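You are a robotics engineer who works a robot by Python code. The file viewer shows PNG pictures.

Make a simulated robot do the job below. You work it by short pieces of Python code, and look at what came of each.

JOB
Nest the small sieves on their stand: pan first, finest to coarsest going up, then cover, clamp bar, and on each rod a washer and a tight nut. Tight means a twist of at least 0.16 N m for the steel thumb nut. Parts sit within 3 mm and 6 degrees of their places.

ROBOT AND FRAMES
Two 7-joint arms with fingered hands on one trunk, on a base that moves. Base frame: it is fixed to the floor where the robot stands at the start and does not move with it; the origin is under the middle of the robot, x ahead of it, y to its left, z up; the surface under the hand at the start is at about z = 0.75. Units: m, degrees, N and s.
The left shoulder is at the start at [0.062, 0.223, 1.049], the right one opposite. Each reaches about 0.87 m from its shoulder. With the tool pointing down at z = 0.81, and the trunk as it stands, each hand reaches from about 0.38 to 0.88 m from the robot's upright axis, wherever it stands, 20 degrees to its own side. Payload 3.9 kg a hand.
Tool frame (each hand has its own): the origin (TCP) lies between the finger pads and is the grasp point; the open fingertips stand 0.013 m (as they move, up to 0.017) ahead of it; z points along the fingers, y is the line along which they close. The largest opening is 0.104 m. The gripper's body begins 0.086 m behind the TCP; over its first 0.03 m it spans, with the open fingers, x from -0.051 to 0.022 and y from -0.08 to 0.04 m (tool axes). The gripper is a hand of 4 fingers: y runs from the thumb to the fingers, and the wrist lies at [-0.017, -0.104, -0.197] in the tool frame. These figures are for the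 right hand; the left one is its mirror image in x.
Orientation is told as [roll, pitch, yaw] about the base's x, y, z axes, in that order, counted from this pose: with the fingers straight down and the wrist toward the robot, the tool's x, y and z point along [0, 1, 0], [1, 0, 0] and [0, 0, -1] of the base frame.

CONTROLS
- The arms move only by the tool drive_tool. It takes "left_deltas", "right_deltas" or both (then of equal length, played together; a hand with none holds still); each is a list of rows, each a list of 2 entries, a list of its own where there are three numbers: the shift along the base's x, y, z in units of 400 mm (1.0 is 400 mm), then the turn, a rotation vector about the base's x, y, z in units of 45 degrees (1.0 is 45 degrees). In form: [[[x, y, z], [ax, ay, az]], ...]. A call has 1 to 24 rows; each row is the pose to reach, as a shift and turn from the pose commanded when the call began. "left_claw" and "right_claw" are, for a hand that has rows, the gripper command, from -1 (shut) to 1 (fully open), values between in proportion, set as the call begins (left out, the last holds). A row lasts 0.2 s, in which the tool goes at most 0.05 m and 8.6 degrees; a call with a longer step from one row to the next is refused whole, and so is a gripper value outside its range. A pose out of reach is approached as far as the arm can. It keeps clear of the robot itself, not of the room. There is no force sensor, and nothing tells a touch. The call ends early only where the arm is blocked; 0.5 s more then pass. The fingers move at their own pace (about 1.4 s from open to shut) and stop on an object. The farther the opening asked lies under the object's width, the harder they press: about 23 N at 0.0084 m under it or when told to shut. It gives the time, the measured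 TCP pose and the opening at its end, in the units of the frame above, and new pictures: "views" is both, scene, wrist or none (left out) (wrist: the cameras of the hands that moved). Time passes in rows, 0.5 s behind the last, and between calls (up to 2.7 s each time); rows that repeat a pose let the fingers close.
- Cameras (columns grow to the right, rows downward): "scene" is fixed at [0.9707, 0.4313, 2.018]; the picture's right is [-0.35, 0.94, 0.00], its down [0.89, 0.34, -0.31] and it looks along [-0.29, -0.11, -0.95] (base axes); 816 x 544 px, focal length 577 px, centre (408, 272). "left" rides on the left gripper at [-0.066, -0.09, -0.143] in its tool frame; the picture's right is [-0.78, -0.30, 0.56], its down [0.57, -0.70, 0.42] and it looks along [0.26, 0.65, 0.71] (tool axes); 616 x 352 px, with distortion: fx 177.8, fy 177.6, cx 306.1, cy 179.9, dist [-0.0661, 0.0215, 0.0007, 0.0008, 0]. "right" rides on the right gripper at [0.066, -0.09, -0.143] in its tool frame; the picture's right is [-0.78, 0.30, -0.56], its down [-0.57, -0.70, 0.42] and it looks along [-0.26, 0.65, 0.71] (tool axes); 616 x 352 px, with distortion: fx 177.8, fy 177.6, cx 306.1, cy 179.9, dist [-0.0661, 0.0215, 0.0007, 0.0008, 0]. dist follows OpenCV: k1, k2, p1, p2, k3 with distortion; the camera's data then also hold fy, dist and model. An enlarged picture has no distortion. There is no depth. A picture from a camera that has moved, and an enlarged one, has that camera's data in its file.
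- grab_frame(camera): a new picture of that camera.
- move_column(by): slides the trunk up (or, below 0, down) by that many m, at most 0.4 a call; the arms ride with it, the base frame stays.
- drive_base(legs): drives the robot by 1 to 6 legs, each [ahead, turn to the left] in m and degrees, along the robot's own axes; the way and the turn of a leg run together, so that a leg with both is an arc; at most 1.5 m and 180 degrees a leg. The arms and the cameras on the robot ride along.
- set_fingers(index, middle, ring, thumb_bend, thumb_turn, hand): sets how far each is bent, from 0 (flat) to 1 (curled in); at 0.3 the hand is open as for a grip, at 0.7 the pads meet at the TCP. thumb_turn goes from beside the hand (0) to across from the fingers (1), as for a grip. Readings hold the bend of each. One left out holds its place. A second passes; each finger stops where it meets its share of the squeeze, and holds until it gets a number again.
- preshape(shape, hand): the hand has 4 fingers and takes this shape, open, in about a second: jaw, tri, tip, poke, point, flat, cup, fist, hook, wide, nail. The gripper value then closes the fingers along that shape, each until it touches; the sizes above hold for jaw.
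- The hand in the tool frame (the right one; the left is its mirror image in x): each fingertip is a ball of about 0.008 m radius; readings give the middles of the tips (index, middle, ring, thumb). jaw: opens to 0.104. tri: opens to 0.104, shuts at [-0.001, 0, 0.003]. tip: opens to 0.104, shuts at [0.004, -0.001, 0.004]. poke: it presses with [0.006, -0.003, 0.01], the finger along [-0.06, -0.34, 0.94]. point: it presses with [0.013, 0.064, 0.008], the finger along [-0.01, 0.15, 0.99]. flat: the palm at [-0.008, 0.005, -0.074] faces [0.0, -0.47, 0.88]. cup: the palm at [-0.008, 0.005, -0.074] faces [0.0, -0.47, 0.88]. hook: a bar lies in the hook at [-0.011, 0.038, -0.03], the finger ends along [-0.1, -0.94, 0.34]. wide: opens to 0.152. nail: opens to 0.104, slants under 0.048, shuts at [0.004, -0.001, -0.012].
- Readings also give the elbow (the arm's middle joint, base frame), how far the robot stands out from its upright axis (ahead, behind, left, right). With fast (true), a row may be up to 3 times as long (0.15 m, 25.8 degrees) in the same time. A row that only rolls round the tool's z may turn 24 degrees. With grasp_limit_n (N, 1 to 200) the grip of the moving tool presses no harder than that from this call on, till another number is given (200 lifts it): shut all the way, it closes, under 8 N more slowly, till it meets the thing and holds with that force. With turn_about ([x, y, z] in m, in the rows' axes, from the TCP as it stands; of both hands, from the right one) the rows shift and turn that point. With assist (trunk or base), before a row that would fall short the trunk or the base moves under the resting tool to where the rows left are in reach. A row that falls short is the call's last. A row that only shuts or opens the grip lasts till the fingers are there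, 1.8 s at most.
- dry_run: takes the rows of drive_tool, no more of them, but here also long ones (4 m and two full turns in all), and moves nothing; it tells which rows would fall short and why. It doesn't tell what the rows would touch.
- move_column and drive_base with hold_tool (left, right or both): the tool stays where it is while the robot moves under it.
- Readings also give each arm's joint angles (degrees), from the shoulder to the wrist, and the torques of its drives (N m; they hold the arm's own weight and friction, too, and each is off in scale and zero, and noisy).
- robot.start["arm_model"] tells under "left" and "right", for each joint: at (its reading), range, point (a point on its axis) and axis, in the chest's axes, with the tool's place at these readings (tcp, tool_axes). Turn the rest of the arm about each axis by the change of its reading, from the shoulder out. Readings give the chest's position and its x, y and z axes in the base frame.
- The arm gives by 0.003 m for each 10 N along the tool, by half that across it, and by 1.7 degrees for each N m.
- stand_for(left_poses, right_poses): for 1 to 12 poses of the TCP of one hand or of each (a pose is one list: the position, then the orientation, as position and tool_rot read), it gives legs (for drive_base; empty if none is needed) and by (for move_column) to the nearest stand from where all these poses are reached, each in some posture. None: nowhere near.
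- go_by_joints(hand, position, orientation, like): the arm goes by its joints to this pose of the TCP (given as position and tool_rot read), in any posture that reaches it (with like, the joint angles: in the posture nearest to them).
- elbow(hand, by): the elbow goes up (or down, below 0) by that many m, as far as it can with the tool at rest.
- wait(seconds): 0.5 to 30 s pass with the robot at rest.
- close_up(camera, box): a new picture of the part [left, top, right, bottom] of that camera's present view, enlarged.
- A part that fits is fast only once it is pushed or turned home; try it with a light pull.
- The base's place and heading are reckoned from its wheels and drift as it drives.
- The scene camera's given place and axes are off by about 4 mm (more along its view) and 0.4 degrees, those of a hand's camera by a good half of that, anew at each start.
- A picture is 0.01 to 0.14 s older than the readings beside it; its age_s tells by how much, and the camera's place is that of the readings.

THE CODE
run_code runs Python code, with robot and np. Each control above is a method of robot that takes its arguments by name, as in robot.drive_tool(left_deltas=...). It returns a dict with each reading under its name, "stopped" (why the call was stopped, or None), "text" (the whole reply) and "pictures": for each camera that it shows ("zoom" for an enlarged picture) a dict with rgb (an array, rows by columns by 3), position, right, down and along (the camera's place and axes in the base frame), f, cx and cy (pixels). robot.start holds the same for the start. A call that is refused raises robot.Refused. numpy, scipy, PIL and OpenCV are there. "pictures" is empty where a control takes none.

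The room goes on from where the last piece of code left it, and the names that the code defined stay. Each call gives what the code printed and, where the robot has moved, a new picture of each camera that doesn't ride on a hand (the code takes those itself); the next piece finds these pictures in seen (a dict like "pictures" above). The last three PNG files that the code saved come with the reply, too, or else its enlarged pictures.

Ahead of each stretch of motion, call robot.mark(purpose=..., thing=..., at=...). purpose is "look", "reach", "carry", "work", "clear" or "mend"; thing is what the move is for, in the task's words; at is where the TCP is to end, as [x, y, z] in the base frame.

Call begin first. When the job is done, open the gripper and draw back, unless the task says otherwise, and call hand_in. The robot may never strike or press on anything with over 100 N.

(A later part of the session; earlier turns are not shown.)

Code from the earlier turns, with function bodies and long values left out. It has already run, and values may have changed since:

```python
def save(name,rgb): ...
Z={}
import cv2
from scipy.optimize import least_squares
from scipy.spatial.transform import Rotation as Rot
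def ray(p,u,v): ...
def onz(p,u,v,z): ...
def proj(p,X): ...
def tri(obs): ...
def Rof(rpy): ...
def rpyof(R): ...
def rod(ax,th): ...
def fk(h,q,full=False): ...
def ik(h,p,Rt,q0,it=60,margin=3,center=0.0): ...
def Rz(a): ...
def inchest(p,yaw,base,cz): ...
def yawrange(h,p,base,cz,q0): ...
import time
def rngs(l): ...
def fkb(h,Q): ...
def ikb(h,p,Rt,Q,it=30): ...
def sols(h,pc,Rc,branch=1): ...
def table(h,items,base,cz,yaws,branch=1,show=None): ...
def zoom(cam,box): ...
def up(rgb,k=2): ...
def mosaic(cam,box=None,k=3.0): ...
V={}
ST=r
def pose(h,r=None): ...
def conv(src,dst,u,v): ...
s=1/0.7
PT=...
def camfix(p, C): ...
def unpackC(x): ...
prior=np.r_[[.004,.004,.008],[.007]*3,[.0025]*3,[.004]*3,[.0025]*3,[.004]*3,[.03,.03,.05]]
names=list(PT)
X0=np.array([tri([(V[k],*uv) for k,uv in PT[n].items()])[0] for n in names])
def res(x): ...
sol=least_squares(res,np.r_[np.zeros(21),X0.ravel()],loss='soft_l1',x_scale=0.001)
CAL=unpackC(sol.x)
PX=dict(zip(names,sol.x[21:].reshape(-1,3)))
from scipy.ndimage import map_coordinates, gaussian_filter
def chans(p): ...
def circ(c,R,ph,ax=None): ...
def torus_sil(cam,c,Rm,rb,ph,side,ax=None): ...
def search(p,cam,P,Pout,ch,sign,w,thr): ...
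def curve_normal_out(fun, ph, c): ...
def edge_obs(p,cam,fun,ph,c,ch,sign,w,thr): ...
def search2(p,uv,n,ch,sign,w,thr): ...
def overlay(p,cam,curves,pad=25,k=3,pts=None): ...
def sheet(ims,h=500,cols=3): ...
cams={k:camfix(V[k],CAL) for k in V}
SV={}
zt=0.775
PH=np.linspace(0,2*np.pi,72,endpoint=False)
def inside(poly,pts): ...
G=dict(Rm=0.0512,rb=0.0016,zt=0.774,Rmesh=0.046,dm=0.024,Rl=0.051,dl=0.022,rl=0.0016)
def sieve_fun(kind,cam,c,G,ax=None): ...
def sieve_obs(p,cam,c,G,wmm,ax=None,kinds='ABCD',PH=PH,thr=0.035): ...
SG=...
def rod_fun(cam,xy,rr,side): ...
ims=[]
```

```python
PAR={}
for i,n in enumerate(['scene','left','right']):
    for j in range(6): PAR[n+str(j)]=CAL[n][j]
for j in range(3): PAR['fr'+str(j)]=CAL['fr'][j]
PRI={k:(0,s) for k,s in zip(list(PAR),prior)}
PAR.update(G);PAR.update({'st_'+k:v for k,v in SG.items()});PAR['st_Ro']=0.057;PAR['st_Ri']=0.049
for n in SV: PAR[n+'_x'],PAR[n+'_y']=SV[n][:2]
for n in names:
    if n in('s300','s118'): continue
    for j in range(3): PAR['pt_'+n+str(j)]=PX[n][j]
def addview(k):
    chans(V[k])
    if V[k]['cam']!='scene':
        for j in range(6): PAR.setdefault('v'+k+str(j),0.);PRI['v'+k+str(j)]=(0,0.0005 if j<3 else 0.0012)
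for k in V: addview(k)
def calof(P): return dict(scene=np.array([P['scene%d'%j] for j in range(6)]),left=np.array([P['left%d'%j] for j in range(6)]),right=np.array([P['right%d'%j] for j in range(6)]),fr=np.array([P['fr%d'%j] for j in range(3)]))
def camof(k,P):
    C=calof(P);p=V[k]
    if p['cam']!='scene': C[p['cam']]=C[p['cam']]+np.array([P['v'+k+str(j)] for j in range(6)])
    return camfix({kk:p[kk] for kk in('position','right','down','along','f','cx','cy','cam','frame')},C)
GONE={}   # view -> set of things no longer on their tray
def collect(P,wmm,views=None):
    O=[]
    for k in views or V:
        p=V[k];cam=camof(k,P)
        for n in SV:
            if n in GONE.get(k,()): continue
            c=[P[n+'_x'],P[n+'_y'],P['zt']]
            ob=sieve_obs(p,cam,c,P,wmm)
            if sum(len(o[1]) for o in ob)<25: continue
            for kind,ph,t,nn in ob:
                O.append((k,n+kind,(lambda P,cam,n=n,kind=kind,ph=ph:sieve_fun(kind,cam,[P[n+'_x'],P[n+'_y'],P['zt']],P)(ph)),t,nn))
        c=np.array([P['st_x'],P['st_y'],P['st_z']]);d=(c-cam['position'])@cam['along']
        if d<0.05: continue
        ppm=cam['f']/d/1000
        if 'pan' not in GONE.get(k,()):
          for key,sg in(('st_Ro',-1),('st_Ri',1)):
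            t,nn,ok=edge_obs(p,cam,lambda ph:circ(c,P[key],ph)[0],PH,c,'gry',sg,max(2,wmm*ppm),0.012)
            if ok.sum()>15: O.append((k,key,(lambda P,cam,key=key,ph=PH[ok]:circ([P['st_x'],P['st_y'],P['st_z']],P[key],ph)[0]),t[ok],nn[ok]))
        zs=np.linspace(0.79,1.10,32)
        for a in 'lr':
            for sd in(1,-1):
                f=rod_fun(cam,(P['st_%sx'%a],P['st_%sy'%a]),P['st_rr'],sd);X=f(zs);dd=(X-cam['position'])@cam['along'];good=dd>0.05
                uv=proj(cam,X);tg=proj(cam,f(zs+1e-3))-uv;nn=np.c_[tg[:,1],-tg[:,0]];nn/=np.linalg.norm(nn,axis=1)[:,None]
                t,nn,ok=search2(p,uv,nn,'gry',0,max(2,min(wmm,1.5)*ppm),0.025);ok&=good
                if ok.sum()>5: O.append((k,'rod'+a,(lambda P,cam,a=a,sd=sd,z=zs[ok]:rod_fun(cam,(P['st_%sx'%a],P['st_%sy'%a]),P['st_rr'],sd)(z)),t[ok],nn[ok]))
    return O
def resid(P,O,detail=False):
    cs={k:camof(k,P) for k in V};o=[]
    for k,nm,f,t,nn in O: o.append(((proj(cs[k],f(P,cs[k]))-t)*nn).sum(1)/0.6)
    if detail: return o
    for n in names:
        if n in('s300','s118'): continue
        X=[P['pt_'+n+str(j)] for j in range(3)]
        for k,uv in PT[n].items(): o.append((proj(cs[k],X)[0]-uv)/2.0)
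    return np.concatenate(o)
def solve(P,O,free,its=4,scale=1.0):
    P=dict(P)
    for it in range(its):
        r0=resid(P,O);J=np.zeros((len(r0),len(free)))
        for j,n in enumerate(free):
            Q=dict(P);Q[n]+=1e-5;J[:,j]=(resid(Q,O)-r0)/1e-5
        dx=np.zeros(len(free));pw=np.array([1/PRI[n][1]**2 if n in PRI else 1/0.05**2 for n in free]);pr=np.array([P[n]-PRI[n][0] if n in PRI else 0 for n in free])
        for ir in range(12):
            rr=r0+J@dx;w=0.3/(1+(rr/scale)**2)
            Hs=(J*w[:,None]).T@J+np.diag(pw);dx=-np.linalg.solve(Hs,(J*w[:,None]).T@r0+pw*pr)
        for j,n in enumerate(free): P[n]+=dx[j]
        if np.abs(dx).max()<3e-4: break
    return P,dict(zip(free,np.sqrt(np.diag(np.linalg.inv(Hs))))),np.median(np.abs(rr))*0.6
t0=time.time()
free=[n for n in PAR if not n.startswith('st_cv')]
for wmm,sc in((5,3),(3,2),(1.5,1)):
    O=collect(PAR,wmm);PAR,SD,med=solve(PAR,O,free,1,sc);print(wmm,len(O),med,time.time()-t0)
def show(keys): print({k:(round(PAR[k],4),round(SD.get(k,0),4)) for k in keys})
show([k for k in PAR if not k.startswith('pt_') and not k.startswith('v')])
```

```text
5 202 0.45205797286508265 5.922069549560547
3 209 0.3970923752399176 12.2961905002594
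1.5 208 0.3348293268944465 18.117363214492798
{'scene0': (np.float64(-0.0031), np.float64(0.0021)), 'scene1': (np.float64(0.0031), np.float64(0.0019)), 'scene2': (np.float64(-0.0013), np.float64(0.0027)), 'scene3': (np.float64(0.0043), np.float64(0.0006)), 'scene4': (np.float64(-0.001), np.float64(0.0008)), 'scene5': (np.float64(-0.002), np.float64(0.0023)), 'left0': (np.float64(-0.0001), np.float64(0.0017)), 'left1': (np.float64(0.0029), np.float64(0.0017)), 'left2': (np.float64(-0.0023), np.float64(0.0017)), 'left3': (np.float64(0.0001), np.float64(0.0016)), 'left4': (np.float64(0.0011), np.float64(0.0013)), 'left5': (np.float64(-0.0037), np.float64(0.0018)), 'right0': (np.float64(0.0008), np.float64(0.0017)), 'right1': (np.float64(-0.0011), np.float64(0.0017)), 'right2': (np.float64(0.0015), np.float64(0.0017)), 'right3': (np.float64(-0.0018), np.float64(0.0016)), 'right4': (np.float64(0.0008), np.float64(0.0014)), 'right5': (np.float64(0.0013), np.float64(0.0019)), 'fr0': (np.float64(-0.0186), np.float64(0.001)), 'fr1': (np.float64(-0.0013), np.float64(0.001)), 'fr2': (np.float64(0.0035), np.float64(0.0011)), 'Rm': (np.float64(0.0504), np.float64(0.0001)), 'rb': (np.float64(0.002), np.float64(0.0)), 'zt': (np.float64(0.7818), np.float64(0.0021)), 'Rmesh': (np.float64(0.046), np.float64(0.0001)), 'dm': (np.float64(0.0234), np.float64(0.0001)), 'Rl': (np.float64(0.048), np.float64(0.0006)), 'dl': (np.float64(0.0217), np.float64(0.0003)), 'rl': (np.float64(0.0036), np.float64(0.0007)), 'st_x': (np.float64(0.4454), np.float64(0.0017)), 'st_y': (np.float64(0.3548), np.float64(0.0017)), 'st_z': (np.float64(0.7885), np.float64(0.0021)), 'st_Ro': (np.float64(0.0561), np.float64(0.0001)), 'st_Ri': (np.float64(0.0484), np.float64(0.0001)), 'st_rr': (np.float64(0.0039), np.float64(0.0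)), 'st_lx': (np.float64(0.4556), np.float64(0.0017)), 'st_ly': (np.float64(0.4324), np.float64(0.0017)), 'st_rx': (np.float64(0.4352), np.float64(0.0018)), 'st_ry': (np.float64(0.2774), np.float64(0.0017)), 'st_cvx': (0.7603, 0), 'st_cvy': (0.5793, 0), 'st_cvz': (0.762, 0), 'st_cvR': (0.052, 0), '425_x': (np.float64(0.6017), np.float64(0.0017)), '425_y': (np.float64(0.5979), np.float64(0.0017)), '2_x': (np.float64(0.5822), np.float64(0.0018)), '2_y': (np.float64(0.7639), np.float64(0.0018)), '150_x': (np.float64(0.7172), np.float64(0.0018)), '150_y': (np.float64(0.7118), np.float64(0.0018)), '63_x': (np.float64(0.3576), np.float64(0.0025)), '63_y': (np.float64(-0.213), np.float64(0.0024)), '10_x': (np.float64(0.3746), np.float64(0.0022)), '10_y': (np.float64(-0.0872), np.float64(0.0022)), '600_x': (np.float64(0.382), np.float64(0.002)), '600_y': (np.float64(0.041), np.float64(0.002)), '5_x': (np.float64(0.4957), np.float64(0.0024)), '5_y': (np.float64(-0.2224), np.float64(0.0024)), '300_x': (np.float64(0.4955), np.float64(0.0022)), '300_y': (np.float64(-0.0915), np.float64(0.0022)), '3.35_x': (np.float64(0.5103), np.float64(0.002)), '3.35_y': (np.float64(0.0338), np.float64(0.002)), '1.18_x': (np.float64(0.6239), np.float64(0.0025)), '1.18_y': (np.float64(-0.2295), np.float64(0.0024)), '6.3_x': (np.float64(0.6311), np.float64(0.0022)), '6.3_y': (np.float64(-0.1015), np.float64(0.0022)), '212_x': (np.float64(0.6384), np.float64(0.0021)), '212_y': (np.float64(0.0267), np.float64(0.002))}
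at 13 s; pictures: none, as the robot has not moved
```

```python
def show(keys): print(' '.join('%s=%.4f(%.1f)'%(k,PAR[k],1000*SD.get(k,0)) for k in keys))
PRI['rl']=(0.0016,0.0002)
for wmm,sc in((1.5,1),(1.2,1)):
    O=collect(PAR,wmm);PAR,SD,med=solve(PAR,O,free,2,sc);print(wmm,len(O),med)
show([k for k in PAR if not k.startswith('pt_')])
D=resid(PAR,O,True);import collections
dd=collections.defaultdict(list)
for (k,nm,f,t,nn),d in zip(O,D): dd[(k,nm[-1])]+=list(d*0.6)
print({k:(len(v),round(float(np.median(v)),2),round(float(np.median(np.abs(v))),2)) for k,v in dd.items()})
cams={k:camof(k,PAR) for k in V};ims=[]
for n,k in [('425','S0'),('425','L1'),('425','R1'),('600','L0'),('3.35','L1'),('3.35','R0')]:
    c=[PAR[n+'_x'],PAR[n+'_y'],PAR['zt']]
    ims.append(overlay(V[k],cams[k],[sieve_fun(kk,cams[k],c,PAR)(PH) for kk in 'ABCD'],k=None))
save('a.png',sheet(ims,560))
```

```text
1.5 212 0.3322612100494621
1.2 212 0.33016075527383115
scene0=-0.0033(2.1) scene1=0.0033(1.9) scene2=-0.0012(2.7) scene3=0.0044(0.6) scene4=-0.0009(0.8) scene5=-0.0020(2.3) left0=-0.0000(1.7) left1=0.0029(1.7) left2=-0.0023(1.7) left3=0.0003(1.6) left4=0.0010(1.3) left5=-0.0038(1.8) right0=0.0007(1.7) right1=-0.0011(1.7) right2=0.0015(1.7) right3=-0.0017(1.6) right4=0.0008(1.4) right5=0.0014(1.9) fr0=-0.0187(1.0) fr1=-0.0012(1.0) fr2=0.0035(1.1) Rm=0.0504(0.1) rb=0.0020(0.0) zt=0.7820(2.1) Rmesh=0.0460(0.1) dm=0.0235(0.1) Rl=0.0498(0.2) dl=0.0224(0.1) rl=0.0017(0.2) st_x=0.4454(1.7) st_y=0.3548(1.7) st_z=0.7886(2.1) st_Ro=0.0561(0.1) st_Ri=0.0484(0.1) st_rr=0.0039(0.0) st_lx=0.4556(1.7) st_ly=0.4324(1.7) st_rx=0.4352(1.8) st_ry=0.2774(1.7) st_cvx=0.7603(0.0) st_cvy=0.5793(0.0) st_cvz=0.7620(0.0) st_cvR=0.0520(0.0) 425_x=0.6017(1.7) 425_y=0.5980(1.7) 2_x=0.5822(1.8) 2_y=0.7639(1.8) 150_x=0.7171(1.8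) 150_y=0.7119(1.8) 63_x=0.3577(2.4) 63_y=-0.2128(2.4) 10_x=0.3747(2.2) 10_y=-0.0870(2.2) 600_x=0.3821(2.0) 600_y=0.0411(2.0) 5_x=0.4958(2.4) 5_y=-0.2222(2.4) 300_x=0.4956(2.2) 300_y=-0.0914(2.2) 3.35_x=0.5103(2.0) 3.35_y=0.0339(2.0) 1.18_x=0.6239(2.5) 1.18_y=-0.2293(2.4) 6.3_x=0.6312(2.2) 6.3_y=-0.1013(2.2) 212_x=0.6384(2.1) 212_y=0.0268(2.0) vL00=-0.0002(0.4) vL01=0.0001(0.5) vL02=-0.0006(0.4) vL03=0.0009(0.9) vL04=0.0001(0.9) vL05=-0.0006(0.9) vR00=-0.0000(0.4) vR01=-0.0001(0.5) vR02=0.0003(0.4) vR03=0.0005(1.0) vR04=0.0006(1.0) vR05=0.0004(1.0) vL10=0.0002(0.4) vL11=0.0001(0.4) vL12=0.0005(0.4) vL13=-0.0009(0.9) vL14=-0.0000(0.9) vL15=0.0003(0.9) vR10=0.0001(0.4) vR11=0.0000(0.4) vR12=-0.0003(0.4) vR13=-0.0007(1.0) vR14=-0.0005(1.0) vR15=-0.0003(1.0)
{('S0', 'A'): (432, 0.05, 0.45), ('S0', 'B'): (268, 0.07, 0.34), ('S0', 'C'): (408, 0.05, 0.58), ('S0', 'D'): (370, 0.11, 0.3), ('S0', 'o'): (72, -0.08, 0.11), ('S0', 'i'): (72, -0.05, 0.11), ('S0', 'l'): (63, 0.11, 0.27), ('S0', 'r'): (57, -0.08, 0.16), ('L0', 'A'): (220, 0.33, 0.56), ('L0', 'B'): (151, 0.18, 0.38), ('L0', 'C'): (193, -0.25, 0.42), ('L0', 'D'): (257, -0.22, 0.46), ('L0', 'o'): (72, 0.01, 0.08), ('L0', 'i'): (72, 0.07, 0.08), ('L0', 'l'): (32, 0.23, 0.31), ('L0', 'r'): (64, 0.0, 0.06), ('R0', 'A'): (277, -0.02, 0.17), ('R0', 'B'): (61, -0.23, 0.61), ('R0', 'C'): (278, 0.09, 0.51), ('R0', 'D'): (127, 0.05, 0.2), ('L1', 'A'): (244, -0.49, 0.61), ('L1', 'B'): (149, 0.24, 0.47), ('L1', 'C'): (205, 0.13, 0.4), ('L1', 'D'): (227, -0.5, 0.7), ('L1', 'o'): (67, -0.02, 0.09), ('L1', 'i'): (65, 0.1, 0.11), ('L1', 'l'): (60, 0.02, 0.09), ('L1', 'r'): (46, 0.07, 0.12), ('R1', 'A'): (278, -0.25, 0.34), ('R1', 'B'): (182, 0.01, 0.41), ('R1', 'C'): (261, 0.01, 0.37), ('R1', 'D'): (268, -0.18, 0.37), ('R1', 'o'): (66, 0.07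, 0.11), ('R1', 'i'): (72, -0.06, 0.11), ('R1', 'l'): (45, 0.01, 0.06), ('R1', 'r'): (36, 0.15, 0.21), ('S1', 'A'): (161, 0.11, 0.3), ('S1', 'B'): (87, -0.24, 0.25), ('S1', 'C'): (136, 0.05, 0.52), ('S1', 'D'): (114, 0.18, 0.31)}
at 13 s; pictures: a.png
```

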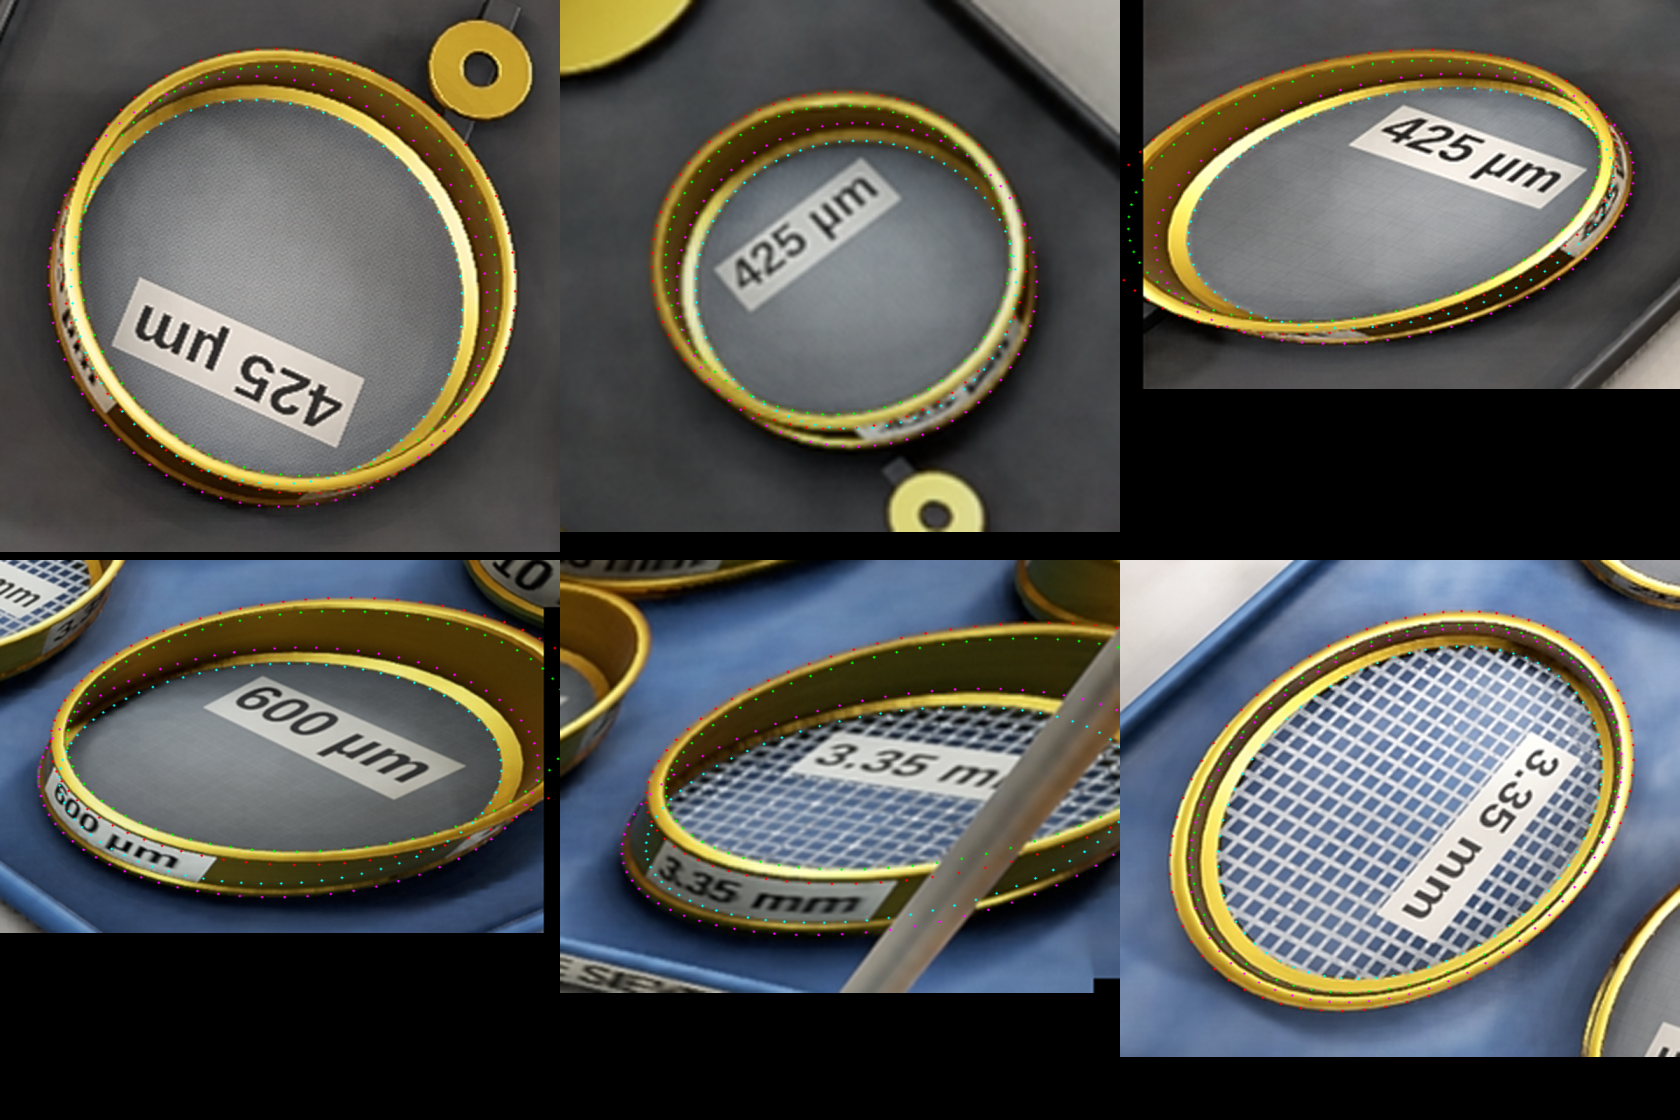

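```python
def fit_sieve(views,c0,G0,free=('x','y','z'),wmms=(5,3,1.5,1.2),ax0=None,kinds='ABCD',verbose=False,PHs=PH,sig=None):
    # views: list of (picture, camera); returns centre of the top bead, axis matrix, geometry
    Q=dict(G0);Q.update(x=c0[0],y=c0[1],z=c0[2],a=0.,b=0.);A0=np.eye(3) if ax0 is None else ax0
    axof=lambda Q:A0@Rot.from_rotvec([Q['a'],Q['b'],0]).as_matrix()
    for w in wmms:
        OB=[(cam,o) for p,cam in views for o in sieve_obs(p,cam,[Q['x'],Q['y'],Q['z']],Q,w,axof(Q),kinds,PHs)]
        def f(x):
            R=dict(Q);R.update(zip(free,x));ax=axof(R)
            o=[((proj(cam,sieve_fun(k,cam,[R['x'],R['y'],R['z']],R,ax)(ph))-t)*n).sum(1) for cam,(k,ph,t,n) in OB]
            if sig: o.append(np.array([(R[k]-v0)/s for k,(v0,s) in sig.items()]))
            return np.concatenate(o)
        s=least_squares(f,[Q[k] for k in free],loss='cauchy',f_scale=max(0.7,w*0.6),x_scale=0.001);Q.update(zip(free,s.x))
    info=dict(n=len(s.fun),med=float(np.median(np.abs(s.fun))),inl=int((np.abs(s.fun)<1.2).sum()))
    return np.array([Q['x'],Q['y'],Q['z']]),axof(Q),Q,info
G={k:PAR[k] for k in G}
GP=dict(G);GP['dm']=0.039;GP['dl']=0.037
c0=onz(cams['S0'],*conv(Z['pan'],V['S0'],386,271),0.797)
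c,ax,Q,info=fit_sieve([(V[k],cams[k]) for k in('S0','L1','R1')],c0,GP,('x','y','z','dl'),kinds='ABD');print(c,Q['dl'],info)
GP['dl']=Q['dl'];GP['dm']=Q['dl']+0.001;PANC=c
save('a.png',sheet([overlay(V[k],cams[k],[sieve_fun(kk,cams[k],c,GP)(PH) for kk in 'ABCD'],k=None) for k in('S0','L1','R1')]))
base=(0.0234,0.3843,-10.4);SC=np.array([PAR['st_x'],PAR['st_y']])
PL={'pan':(*PANC[:2],0.785),'cover':(0.76,0.579,0.77),'425':(0.602,0.598,0.77),'2':(0.582,0.764,0.77),'s.81':(*SC,0.81),'s.95':(*SC,0.95),'s1.1':(*SC,1.1),'s1.2':(*SC,1.2)}
PR={'63':(0.358,-0.213,0.77),'1.18':(0.624,-0.229,0.77),'600':(0.382,0.041,0.77),'10':(0.375,-0.087,0.77),'s.83':(*SC,0.83),'s.95':(*SC,0.95),'s1.1':(*SC,1.1),'s1.2':(*SC,1.2)}
for cz in (1.12,1.18):
    table('left',PL,base,cz,range(-40,61,10));table('right',PR,base,cz,range(-80,21,10))
```

```text
[0.7792 0.8336 0.7906] 0.03250737207717559 {'n': 160, 'med': 0.378811275353305, 'inl': 149}
left (0.0234, 0.3843, -10.4) 1.12 branch 1
          -40  -30  -20  -10    0   10   20   30   40   50   60
    pan     .    .    .    .    .    .    8   27   40   39   34
  cover     .    .    .   13   33   50   46   45   46   48   43
    425    14    .   26   37   34   31   30   32   35   39   35
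      2     .    .   22    .   24   43   39   35   35   37   39
   s.81    15   14   15   17   19   23   27   31   30   28   26
   s.95    12   11   11   12   15   18   21   25   26   24   23
   s1.1    22   21   21   21   23   23   18   13    9    6    7
   s1.2    28   32   31   26   21   16   11    6    2    .    .
right (0.0234, 0.3843, -10.4) 1.12 branch 1
          -80  -70  -60  -50  -40  -30  -20  -10    0   10   20
     63    38   37   38   38   36   31    .    1    .    .    .
   1.18    30   36   40   39   34    3    2    .    .    .    .
    600    22   18   15   12   10   11   12   14   18   20    1
     10    26   24   23   23   24   26   29   30    .    .    .
   s.83    22   23   24   26   34   36   33   29   27   25   24
   s.95    15   30   32   34   36   32   29   26   23   22   22
   s1.1    14   12   22   18   22   25   29   33   31   30   30
   s1.2     5   10    5    7   12   18   23   28   33   37   34
left (0.0234, 0.3843, -10.4) 1.18 branch 1
          -40  -30  -20  -10    0   10   20   30   40   50   60
    pan     .    .    .    .    .    .    2   23   32   29   22
  cover     .    .    .   10   34   48   45   44   46   46   40
    425     .    3   36   32   25   23   25   27   31   36   40
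      2     .    .    .    .   39   37   30   27   29   32   36
   s.81    20   17   19   22   24   28   32   30   28   25   23
   s.95    12   11   11   13   15   18   22   26   30   31   30
   s1.1    17   16   16   16   18   21   21   18   15   13   15
   s1.2    26   25   25   25   26   20   15   11    6    2    3
right (0.0234, 0.3843, -10.4) 1.18 branch 1
          -80  -70  -60  -50  -40  -30  -20  -10    0   10   20
     63    33   29   28   29   36   44    0    .    .    .    .
   1.18    13   24   29   33   26    .    3    .    .    .    .
    600    29   25   22   17   12    8   10   17   23   25   24
     10    31   25   20   17   17   21   30   35   11    .    0
   s.83    19   21   27   28   31   34   36   34   31   27   26
   s.95    19   20   21   35   37   33   30   27   24   22   22
   s1.1    17   19   22   25   28   32   31   28   26   25   25
   s1.2    12    7   15   13   17   22   27   32   35   34   34
at 13 s; pictures: a.png
```

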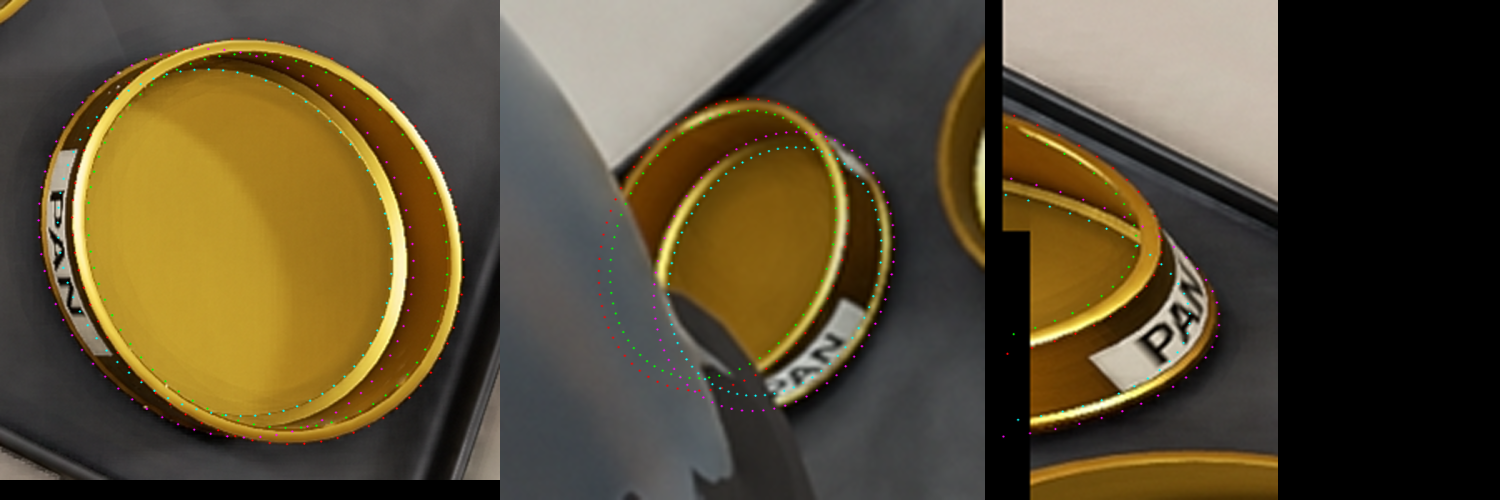

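```python
CMD={}
def sync(h): CMD[h]=np.r_[ST[h+'_position'],ST[h+'_tool_rot']].astype(float)
def dense(wps,rad):
    Wp=[np.array(w,float) for w in wps];n=len(Wp);rad=[0]+list(rad)+[0]*n
    ln=lambda a,b:max(np.linalg.norm((a-b)[:3]),np.linalg.norm((a-b)[3:])*0.05/8.6,1e-9)
    pts=[Wp[0]]
    for i in range(1,n-1):
        r=rad[i];r=(r,r) if np.isscalar(r) else r
        la,lb=ln(Wp[i-1],Wp[i]),ln(Wp[i],Wp[i+1])
        A=Wp[i]+(Wp[i-1]-Wp[i])*min(r[0]/la,1);B=Wp[i]+(Wp[i+1]-Wp[i])*min(r[1]/lb,1)
        pts+=list(np.linspace(pts[-1],A,30)[1:])+[(1-t)**2*A+2*t*(1-t)*Wp[i]+t*t*B for t in np.linspace(0,1,30)[1:]]
    pts+=list(np.linspace(pts[-1],Wp[-1],30)[1:])
    return np.array(pts)
def timed(D,v=0.047,v0=0.012,v1=0.008,acc=0.016,n=None):
    dp=np.linalg.norm(np.diff(D[:,:3],axis=0),axis=1);da=np.linalg.norm(np.diff(D[:,3:],axis=0),axis=1)*0.05/8.6
    s=np.r_[0,np.cumsum(np.maximum(np.maximum(dp,da),1e-9))];S=np.linspace(0,s[-1],2000)
    vv=np.minimum(v,np.minimum(np.sqrt(v0**2+2*acc*S),np.sqrt(v1**2+2*acc*(s[-1]-S))))
    t=np.r_[0,np.cumsum(np.diff(S)/((vv[1:]+vv[:-1])/2))];N=max(int(np.ceil(t[-1]-1e-6)),1) if n is None else n
    Sq=np.interp(np.linspace(0,t[-1],N+1)[1:],t,S)
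    return np.array([np.interp(Sq,s,D[:,j]) for j in range(6)]).T
def plan(h,wps,rad=(),start=None,**kw): return timed(dense([CMD[h] if start is None else start]+list(wps),rad),**kw)
def rows_of(c,P):
    Rc=Rof(c[3:])
    return [[list(map(float,(p[:3]-c[:3])/0.4)),list(map(float,np.degrees(Rot.from_matrix(Rof(p[3:])@Rc.T).as_rotvec())/45))] for p in P]
def rep(hs):
    for h in hs:
        m=np.r_[ST[h+'_position'],ST[h+'_tool_rot']];e=m-CMD[h];e[3:]=(e[3:]+180)%360-180
        print(h,'at',m,'err mm',np.round(e[:3]*1000,1),'deg',np.round(e[3:],1),'open',ST[h+'_opening'],'q',ST[h+'_joint angles'],'elb',ST[h+'_elbow'])
    print('t',ST['clock'],'chest',ST['chest position'],'stopped',ST['stopped'])
def run(left=None,right=None,lc=None,rc=None,lim=None,quiet=False,**kw):
    global ST
    P={h:np.atleast_2d(np.array(p,float)) for h,p in(('left',left),('right',right)) if p is not None};N=max(len(p) for p in P.values())
    for h in P: P[h]=np.vstack([P[h]]+[P[h][-1:]]*(N-len(P[h])))
    nc=int(np.ceil(N/24));b=np.linspace(0,N,nc+1).round().astype(int)
    for i in range(nc):
        a=dict(kw)
        for h in P:
            a[h+'_deltas']=rows_of(CMD[h],P[h][b[i]:b[i+1]]);c=lc if h=='left' else rc
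            if c is not None and i==0: a[h+'_claw']=float(c)
        if lim is not None and i==0: a['grasp_limit_n']=lim
        ST=robot.drive_tool(**a)
        for h in P: CMD[h]=P[h][b[i+1]-1].copy()
        if ST['stopped']:
            print('STOPPED',ST['stopped']);rep(P);print(ST['text'][:600]);raise RuntimeError('stopped')
    if not quiet: rep(P)
def dry(left=None,right=None):
    a={}
    for h,p in(('left',left),('right',right)):
        if p is not None:
            p=np.array(p,float)
            if len(p)>24: p=p[np.linspace(0,len(p)-1,24).round().astype(int)]
            a[h+'_deltas']=rows_of(CMD[h],p)
    r=robot.dry_run(**a);print(r['text'][:900]);return r
def claw(w,full=0.152): return 2*w/full-1
def grasp_tcp(h,c,yaw,xoff=0.005,yoff=0.0):
    # TCP so that the round part's centre lies xoff toward the ring finger
    R=Rof([0,0,yaw]);return np.array(c)-R@np.array([xoff if h=='left' else -xoff,yoff,0])
def cen(n): return np.array([PAR[n+'_x'],PAR[n+'_y'],PAR['zt']])
gp=grasp_tcp('left',PANC,40);g63=grasp_tcp('right',cen('63'),-52)
robot.mark(purpose='reach',thing='pan',at=[float(gp[0]),float(gp[1]),0.783])
ST=robot.move_column(by=-0.10)
ST=robot.preshape(shape='wide',hand='left');ST=robot.preshape(shape='wide',hand='right')
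print(ST['text'])
sync('left');sync('right')
PLp=plan('left',[[gp[0],gp[1],0.93,0,0,40],[gp[0],gp[1],0.84,0,0,40]],[(0.15,0.08)])
PRp=plan('right',[[g63[0],g63[1],0.93,0,0,-52],[g63[0],g63[1],0.84,0,0,-52]],[(0.15,0.08)])
PLp=plan('left',[[gp[0],gp[1],0.93,0,0,40],[gp[0],gp[1],0.84,0,0,40]],[(0.15,0.08)],n=len(PRp))
print(len(PLp),len(PRp));dry(PLp,PRp)
```

```text
clock: 17.1
left_position: [0.4682, 0.686, 1.1]
left_tool_rot: [0.0, 0.1, -10.3]
left_opening: 0.1501
left_shape: wide
left_bend: [0.14, 0.16, 0.12, 0.0, 0.96]
left_fingertips: [[-0.0159, 0.0827, -0.0142], [0.0106, 0.084, -0.0125], [0.0374, 0.0837, -0.0168], [-0.0006, -0.0828, -0.0149]]
left_joint angles: [-22.5, 73.4, 57.7, 122.2, -93.6, 91.6, -166.3]
left_joint torques: [2.91, 9.75, 7.75, -0.11, 0.53, -0.67, -0.09]
left_elbow: [0.1383, 0.8771, 1.0954]
right_position: [0.5975, 0.2218, 1.1489]
right_tool_rot: [0.0, -0.1, -10.4]
right_opening: 0.1512
right_shape: wide
right_bend: [0.15, 0.17, 0.15, 0.0, 0.96]
right_fingertips: [[0.0145, 0.0819, -0.0128], [-0.011, 0.0821, -0.0118], [-0.0376, 0.0806, -0.0143], [0.0002, -0.0829, -0.0133]]
right_joint angles: [87.9, 52.5, -48.6, 88.9, -112.3, 93.7, -130.0]
right_joint torques: [17.37, 6.68, 8.28, -1.9, 0.01, -0.63, 0.15]
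right_elbow: [0.2952, -0.0256, 1.2202]
trunk travel left (down, up): [-0.598, 0.342]
robot x, y, heading: [0.0234, 0.3843, -10.4]
stands out: [0.689, 0.242, 0.566, 0.433]
chest position: [0.0252, 0.384, 1.1487]
chest axes: [[0.9836, -0.1805, -0.0001], [0.1805, 0.9836, -0.0001], [0.0002, 0.0001, 1.0]]
15 15
every row is in reach
left fingertips at the last pose, as now bent (base frame): [[0.856, 0.871, 0.854], [0.84, 0.892, 0.853], [0.823, 0.912, 0.857], [0.719, 0.776, 0.854]]
right fingertips at the last pose, as now bent (base frame): [[0.423, -0.265, 0.854], [0.402, -0.281, 0.852], [0.381, -0.297, 0.855], [0.309, -0.145, 0.853]]
at 17 s; pictures: scene
```

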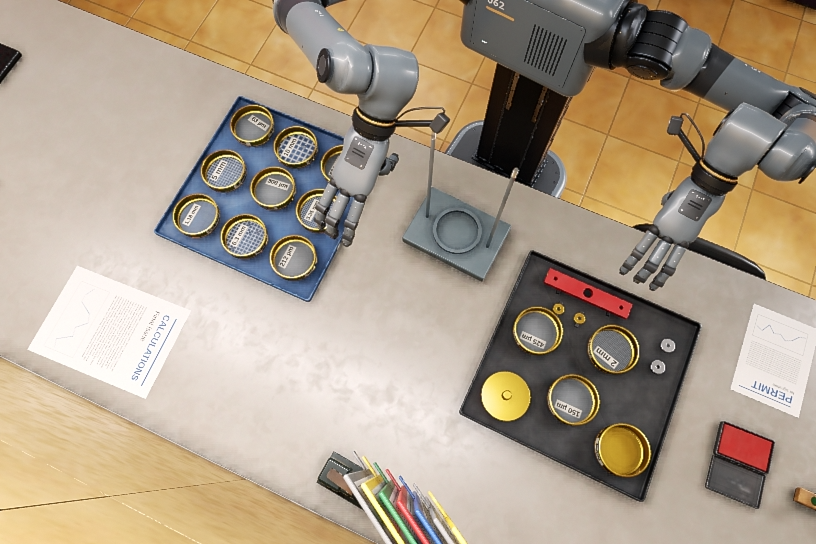

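```python
def snap(k,h,box=None,kz=3,gone=()):
    V[k]=mosaic(h,box,kz);V[k]['frame']=1;GONE[k]=set(gone)
    if h!='scene': V[k]['tool']=pose(h);V[k]['cmd']=CMD[h].copy()
    addview(k);return V[k]
snap('L2','left',[250,0,616,352]);snap('R2','right',[0,100,366,352])
run(PLp,PRp,lc=claw(0.124),rc=claw(0.124))
print(ST['left_fingertips'],ST['right_fingertips'])
snap('L3','left',[230,0,616,352]);snap('R3','right',[0,0,386,352])
save('a.png',V['L3']['rgb']);save('b.png',V['R3']['rgb'])
```

```text
left at [ 0.7838  0.8299  0.8376  0.     -0.1    40.    ] err mm [ 1.4  0.2 -2.4] deg [ 0.  -0.1  0. ] open 0.1251 q [43.2, 62.2, -27.8, 47.0, -136.1, 60.3, -137.8] elb [0.3476, 0.7785, 1.0752]
right at [  0.3592  -0.2094   0.8416   0.1      0.2    -51.9   ] err mm [-2.4  0.3  1.6] deg [0.1 0.2 0.1] open 0.1242 q [32.7, 116.3, -63.5, 109.1, -116.2, 36.3, -105.1] elb [0.0187, -0.1164, 1.2535]
t 20.6 chest [0.0247, 0.3843, 1.1427] stopped None
[[-0.0124, 0.0692, -0.0034], [0.0114, 0.0697, -0.0024], [0.0366, 0.0695, -0.0066], [0.0004, -0.0699, -0.0031]] [[0.0126, 0.0687, -0.0024], [-0.0108, 0.0707, -0.0019], [-0.0359, 0.0688, -0.0058], [0.0004, -0.0707, -0.0036]]
at 21 s; pictures: scene, a.png, b.png
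```

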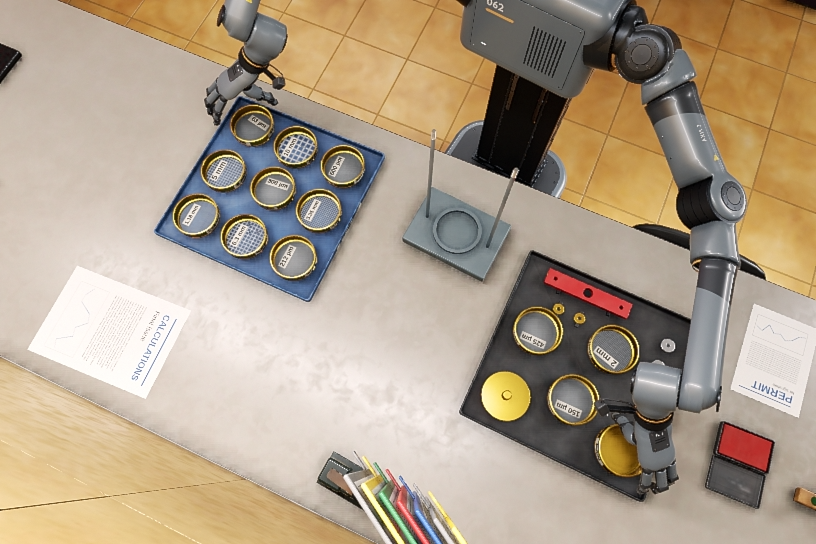

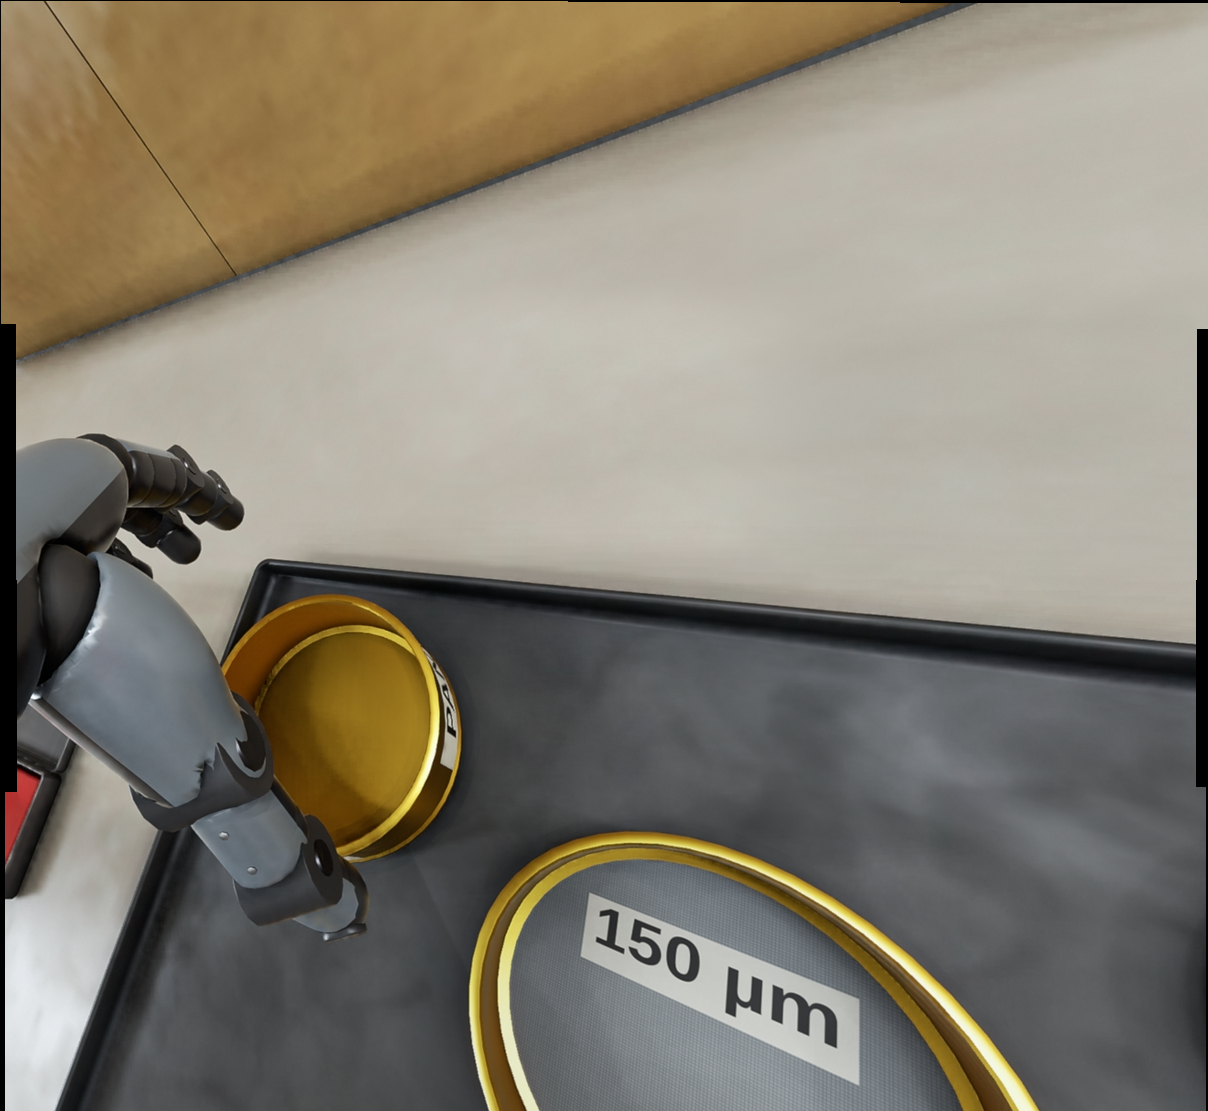

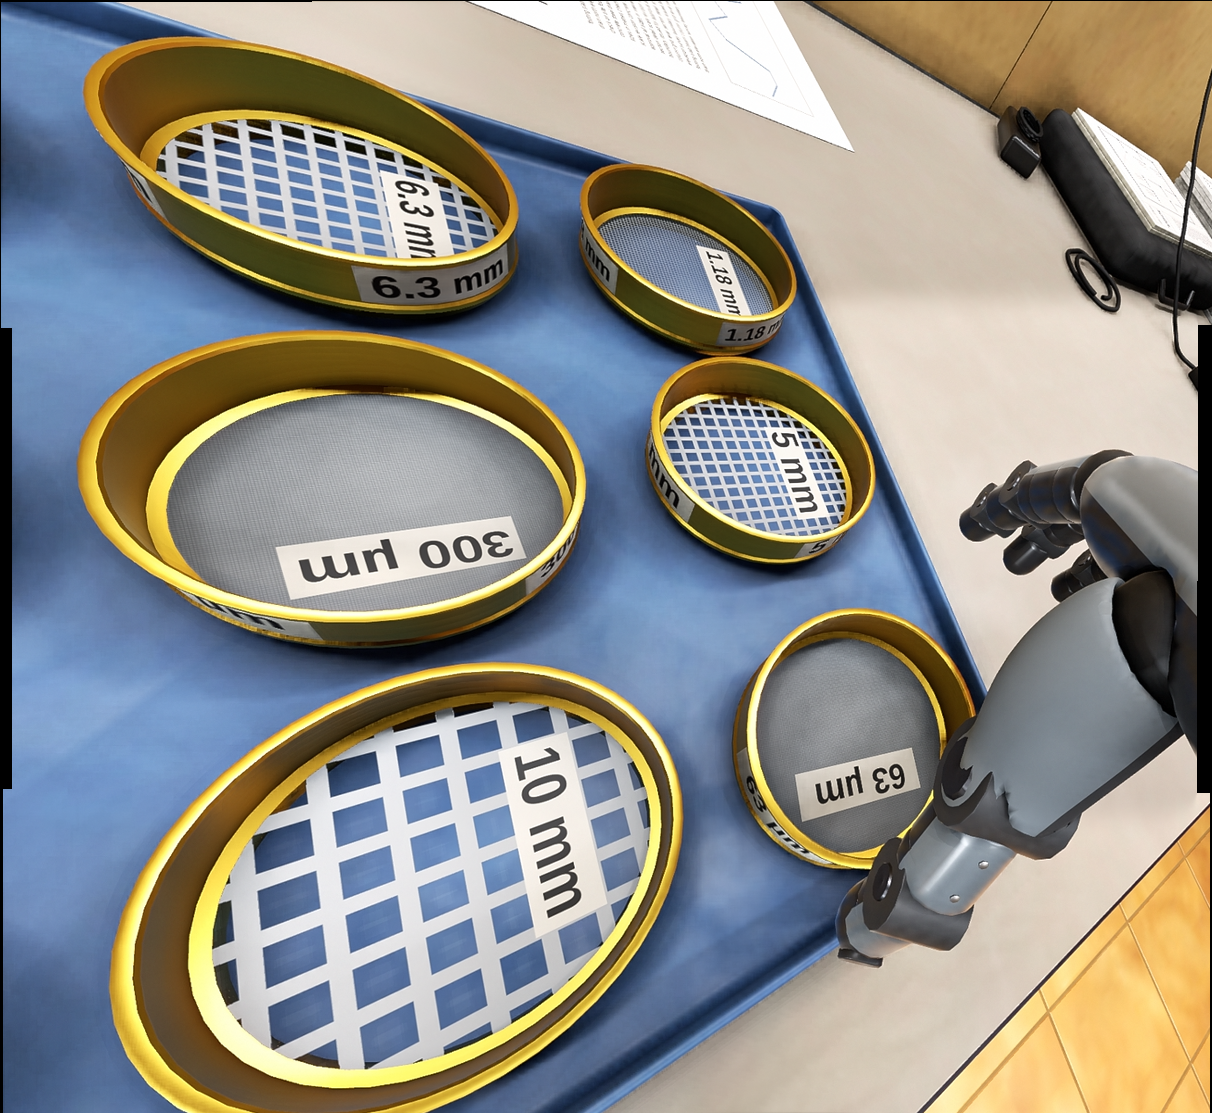

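```python
for k in V:
    if V[k]['cam']!='scene':
        p,R=V[k]['tool'];M=np.array([V[k]['right'],V[k]['down'],V[k]['along']]).T
        print(k,R.T@(V[k]['position']-p),Rot.from_matrix(R.T@M).as_euler('xyz',degrees=True))
def BA(steps=((3,2),(1.5,1),(1.0,1))):
    global PAR,SD,O
    free=[n for n in PAR if not n.startswith('st_cv')]
    for wmm,sc in steps:
        O=collect(PAR,wmm);PAR,SD,med=solve(PAR,O,free,1,sc);print(wmm,len(O),round(med,3),end=' | ')
    print()
t0=time.time();BA(((5,4),(3,2),(1.5,1),(1.0,1)));print(time.time()-t0)
show([k for k in PAR if not k.startswith('pt_')])
G={k:PAR[k] for k in G};cams={k:camof(k,PAR) for k in V}
GP.update({k:G[k] for k in('Rm','rb','Rl','rl')})
for ks in (('S0','L3'),('L3',),('S0','L1','R1','L2','L3')):
    c,ax,Q,info=fit_sieve([(V[k],cams[k]) for k in ks],PANC,GP,('x','y','z','dl'),kinds='ABD');print(ks,c,Q['dl'],info)
PANC=c;GP['dl']=Q['dl'];GP['dm']=Q['dl']+0.001
save('a.png',sheet([overlay(V['L3'],cams['L3'],[sieve_fun(kk,cams['L3'],c,GP)(PH) for kk in 'ABCD'],k=None)]+[overlay(V['R3'],cams['R3'],[sieve_fun(kk,cams['R3'],cen(n),G)(PH) for kk in 'ABCD'],k=None) for n in('63','6.3','300')],700,2))
```

```text
L0 [-0.067  -0.0908 -0.1413] [  30.6901  -33.914  -159.1644]
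R0 [ 0.0679 -0.0906 -0.1451] [ 30.7839  33.8863 159.0771]
L1 [-0.0674 -0.0904 -0.1433] [  30.9163  -33.8935 -159.0501]
R1 [ 0.0691 -0.0897 -0.1442] [ 30.7821  33.9201 159.2039]
L2 [-0.067  -0.0904 -0.1422] [  30.8202  -33.8707 -159.0535]
R2 [ 0.0662 -0.0914 -0.1454] [ 30.5985  33.84   159.0253]
L3 [-0.0673 -0.0895 -0.1431] [  30.6651  -33.7625 -159.1402]
R3 [ 0.0654 -0.091  -0.143 ] [ 30.8621  33.8956 159.1529]
5 295 0.429 | 3 303 0.379 | 1.5 300 0.337 | 1.0 303 0.335 | 
39.14801359176636
scene0=-0.0036(1.3) scene1=0.0035(1.2) scene2=-0.0013(1.9) scene3=0.0044(0.5) scene4=-0.0003(0.6) scene5=0.0002(1.3) left0=-0.0007(1.1) left1=0.0036(0.9) left2=-0.0024(1.3) left3=0.0016(0.9) left4=0.0019(0.9) left5=-0.0019(1.0) right0=-0.0004(1.2) right1=-0.0014(1.1) right2=0.0008(1.3) right3=-0.0032(0.9) right4=0.0020(0.8) right5=0.0034(1.0) fr0=-0.0196(0.6) fr1=-0.0013(0.6) fr2=0.0036(0.9) Rm=0.0504(0.0) rb=0.0020(0.0) zt=0.7819(1.8) Rmesh=0.0461(0.1) dm=0.0235(0.1) Rl=0.0498(0.2) dl=0.0225(0.1) rl=0.0018(0.2) st_x=0.4445(0.7) st_y=0.3555(0.7) st_z=0.7884(1.8) st_Ro=0.0561(0.1) st_Ri=0.0484(0.1) st_rr=0.0039(0.0) st_lx=0.4549(0.7) st_ly=0.4331(0.6) st_rx=0.4341(0.7) st_ry=0.2781(0.7) st_cvx=0.7603(0.0) st_cvy=0.5793(0.0) st_cvz=0.7620(0.0) st_cvR=0.0520(0.0) 425_x=0.6014(0.6) 425_y=0.5983(0.7) 2_x=0.5822(0.6) 2_y=0.7643(0.7) 150_x=0.7171(0.7) 150_y=0.7119(0.7) 63_x=0.3556(1.1) 63_y=-0.2122(1.0) 10_x=0.3728(1.0) 10_y=-0.0863(0.9) 600_x=0.3805(0.9) 600_y=0.0418(0.8) 5_x=0.4936(1.2) 5_y=-0.2219(1.0) 300_x=0.4937(1.0) 300_y=-0.0909(0.9) 3.35_x=0.5087(0.9) 3.35_y=0.0344(0.9) 1.18_x=0.6217(1.2) 1.18_y=-0.2292(1.1) 6.3_x=0.6293(1.1) 6.3_y=-0.1012(1.0) 212_x=0.6368(1.0) 212_y=0.0269(0.9) vL00=-0.0004(0.4) vL01=0.0002(0.4) vL02=-0.0003(0.4) vL03=0.0008(0.8) vL04=0.0003(0.8) vL05=-0.0009(0.8) vR00=0.0001(0.4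) vR01=0.0002(0.4) vR02=0.0004(0.4) vR03=0.0004(0.9) vR04=0.0008(0.9) vR05=-0.0005(0.9) vL10=0.0004(0.3) vL11=0.0002(0.3) vL12=0.0005(0.3) vL13=-0.0010(0.7) vL14=0.0001(0.7) vL15=-0.0000(0.7) vR10=0.0006(0.3) vR11=0.0008(0.3) vR12=-0.0004(0.3) vR13=-0.0006(0.7) vR14=-0.0007(0.7) vR15=-0.0010(0.7) vL20=-0.0000(0.3) vL21=0.0000(0.3) vL22=-0.0003(0.3) vL23=0.0004(0.8) vL24=-0.0000(0.7) vL25=0.0006(0.7) vR20=-0.0012(0.3) vR21=-0.0004(0.3) vR22=0.0003(0.3) vR23=0.0002(0.7) vR24=0.0008(0.7) vR25=0.0003(0.7) vL30=0.0001(0.5) vL31=-0.0003(0.4) vL32=0.0001(0.4) vL33=-0.0001(1.2) vL34=-0.0002(1.2) vL35=0.0001(1.2) vR30=0.0005(0.4) vR31=-0.0007(0.4) vR32=-0.0003(0.4) vR33=-0.0002(0.7) vR34=-0.0006(0.8) vR35=0.0014(0.7)
('S0', 'L3') [0.7793 0.8337 0.7901] 0.03232755213040441 {'n': 132, 'med': 0.3291480308832839, 'inl': 126}
('L3',) [0.7792 0.8336 0.7903] 0.03143821974853535 {'n': 55, 'med': 0.28905624288112947, 'inl': 51}
('S0', 'L1', 'R1', 'L2', 'L3') [0.7793 0.8337 0.7903] 0.032567486403458405 {'n': 253, 'med': 0.45241883835980734, 'inl': 234}
at 21 s; pictures: a.png
```

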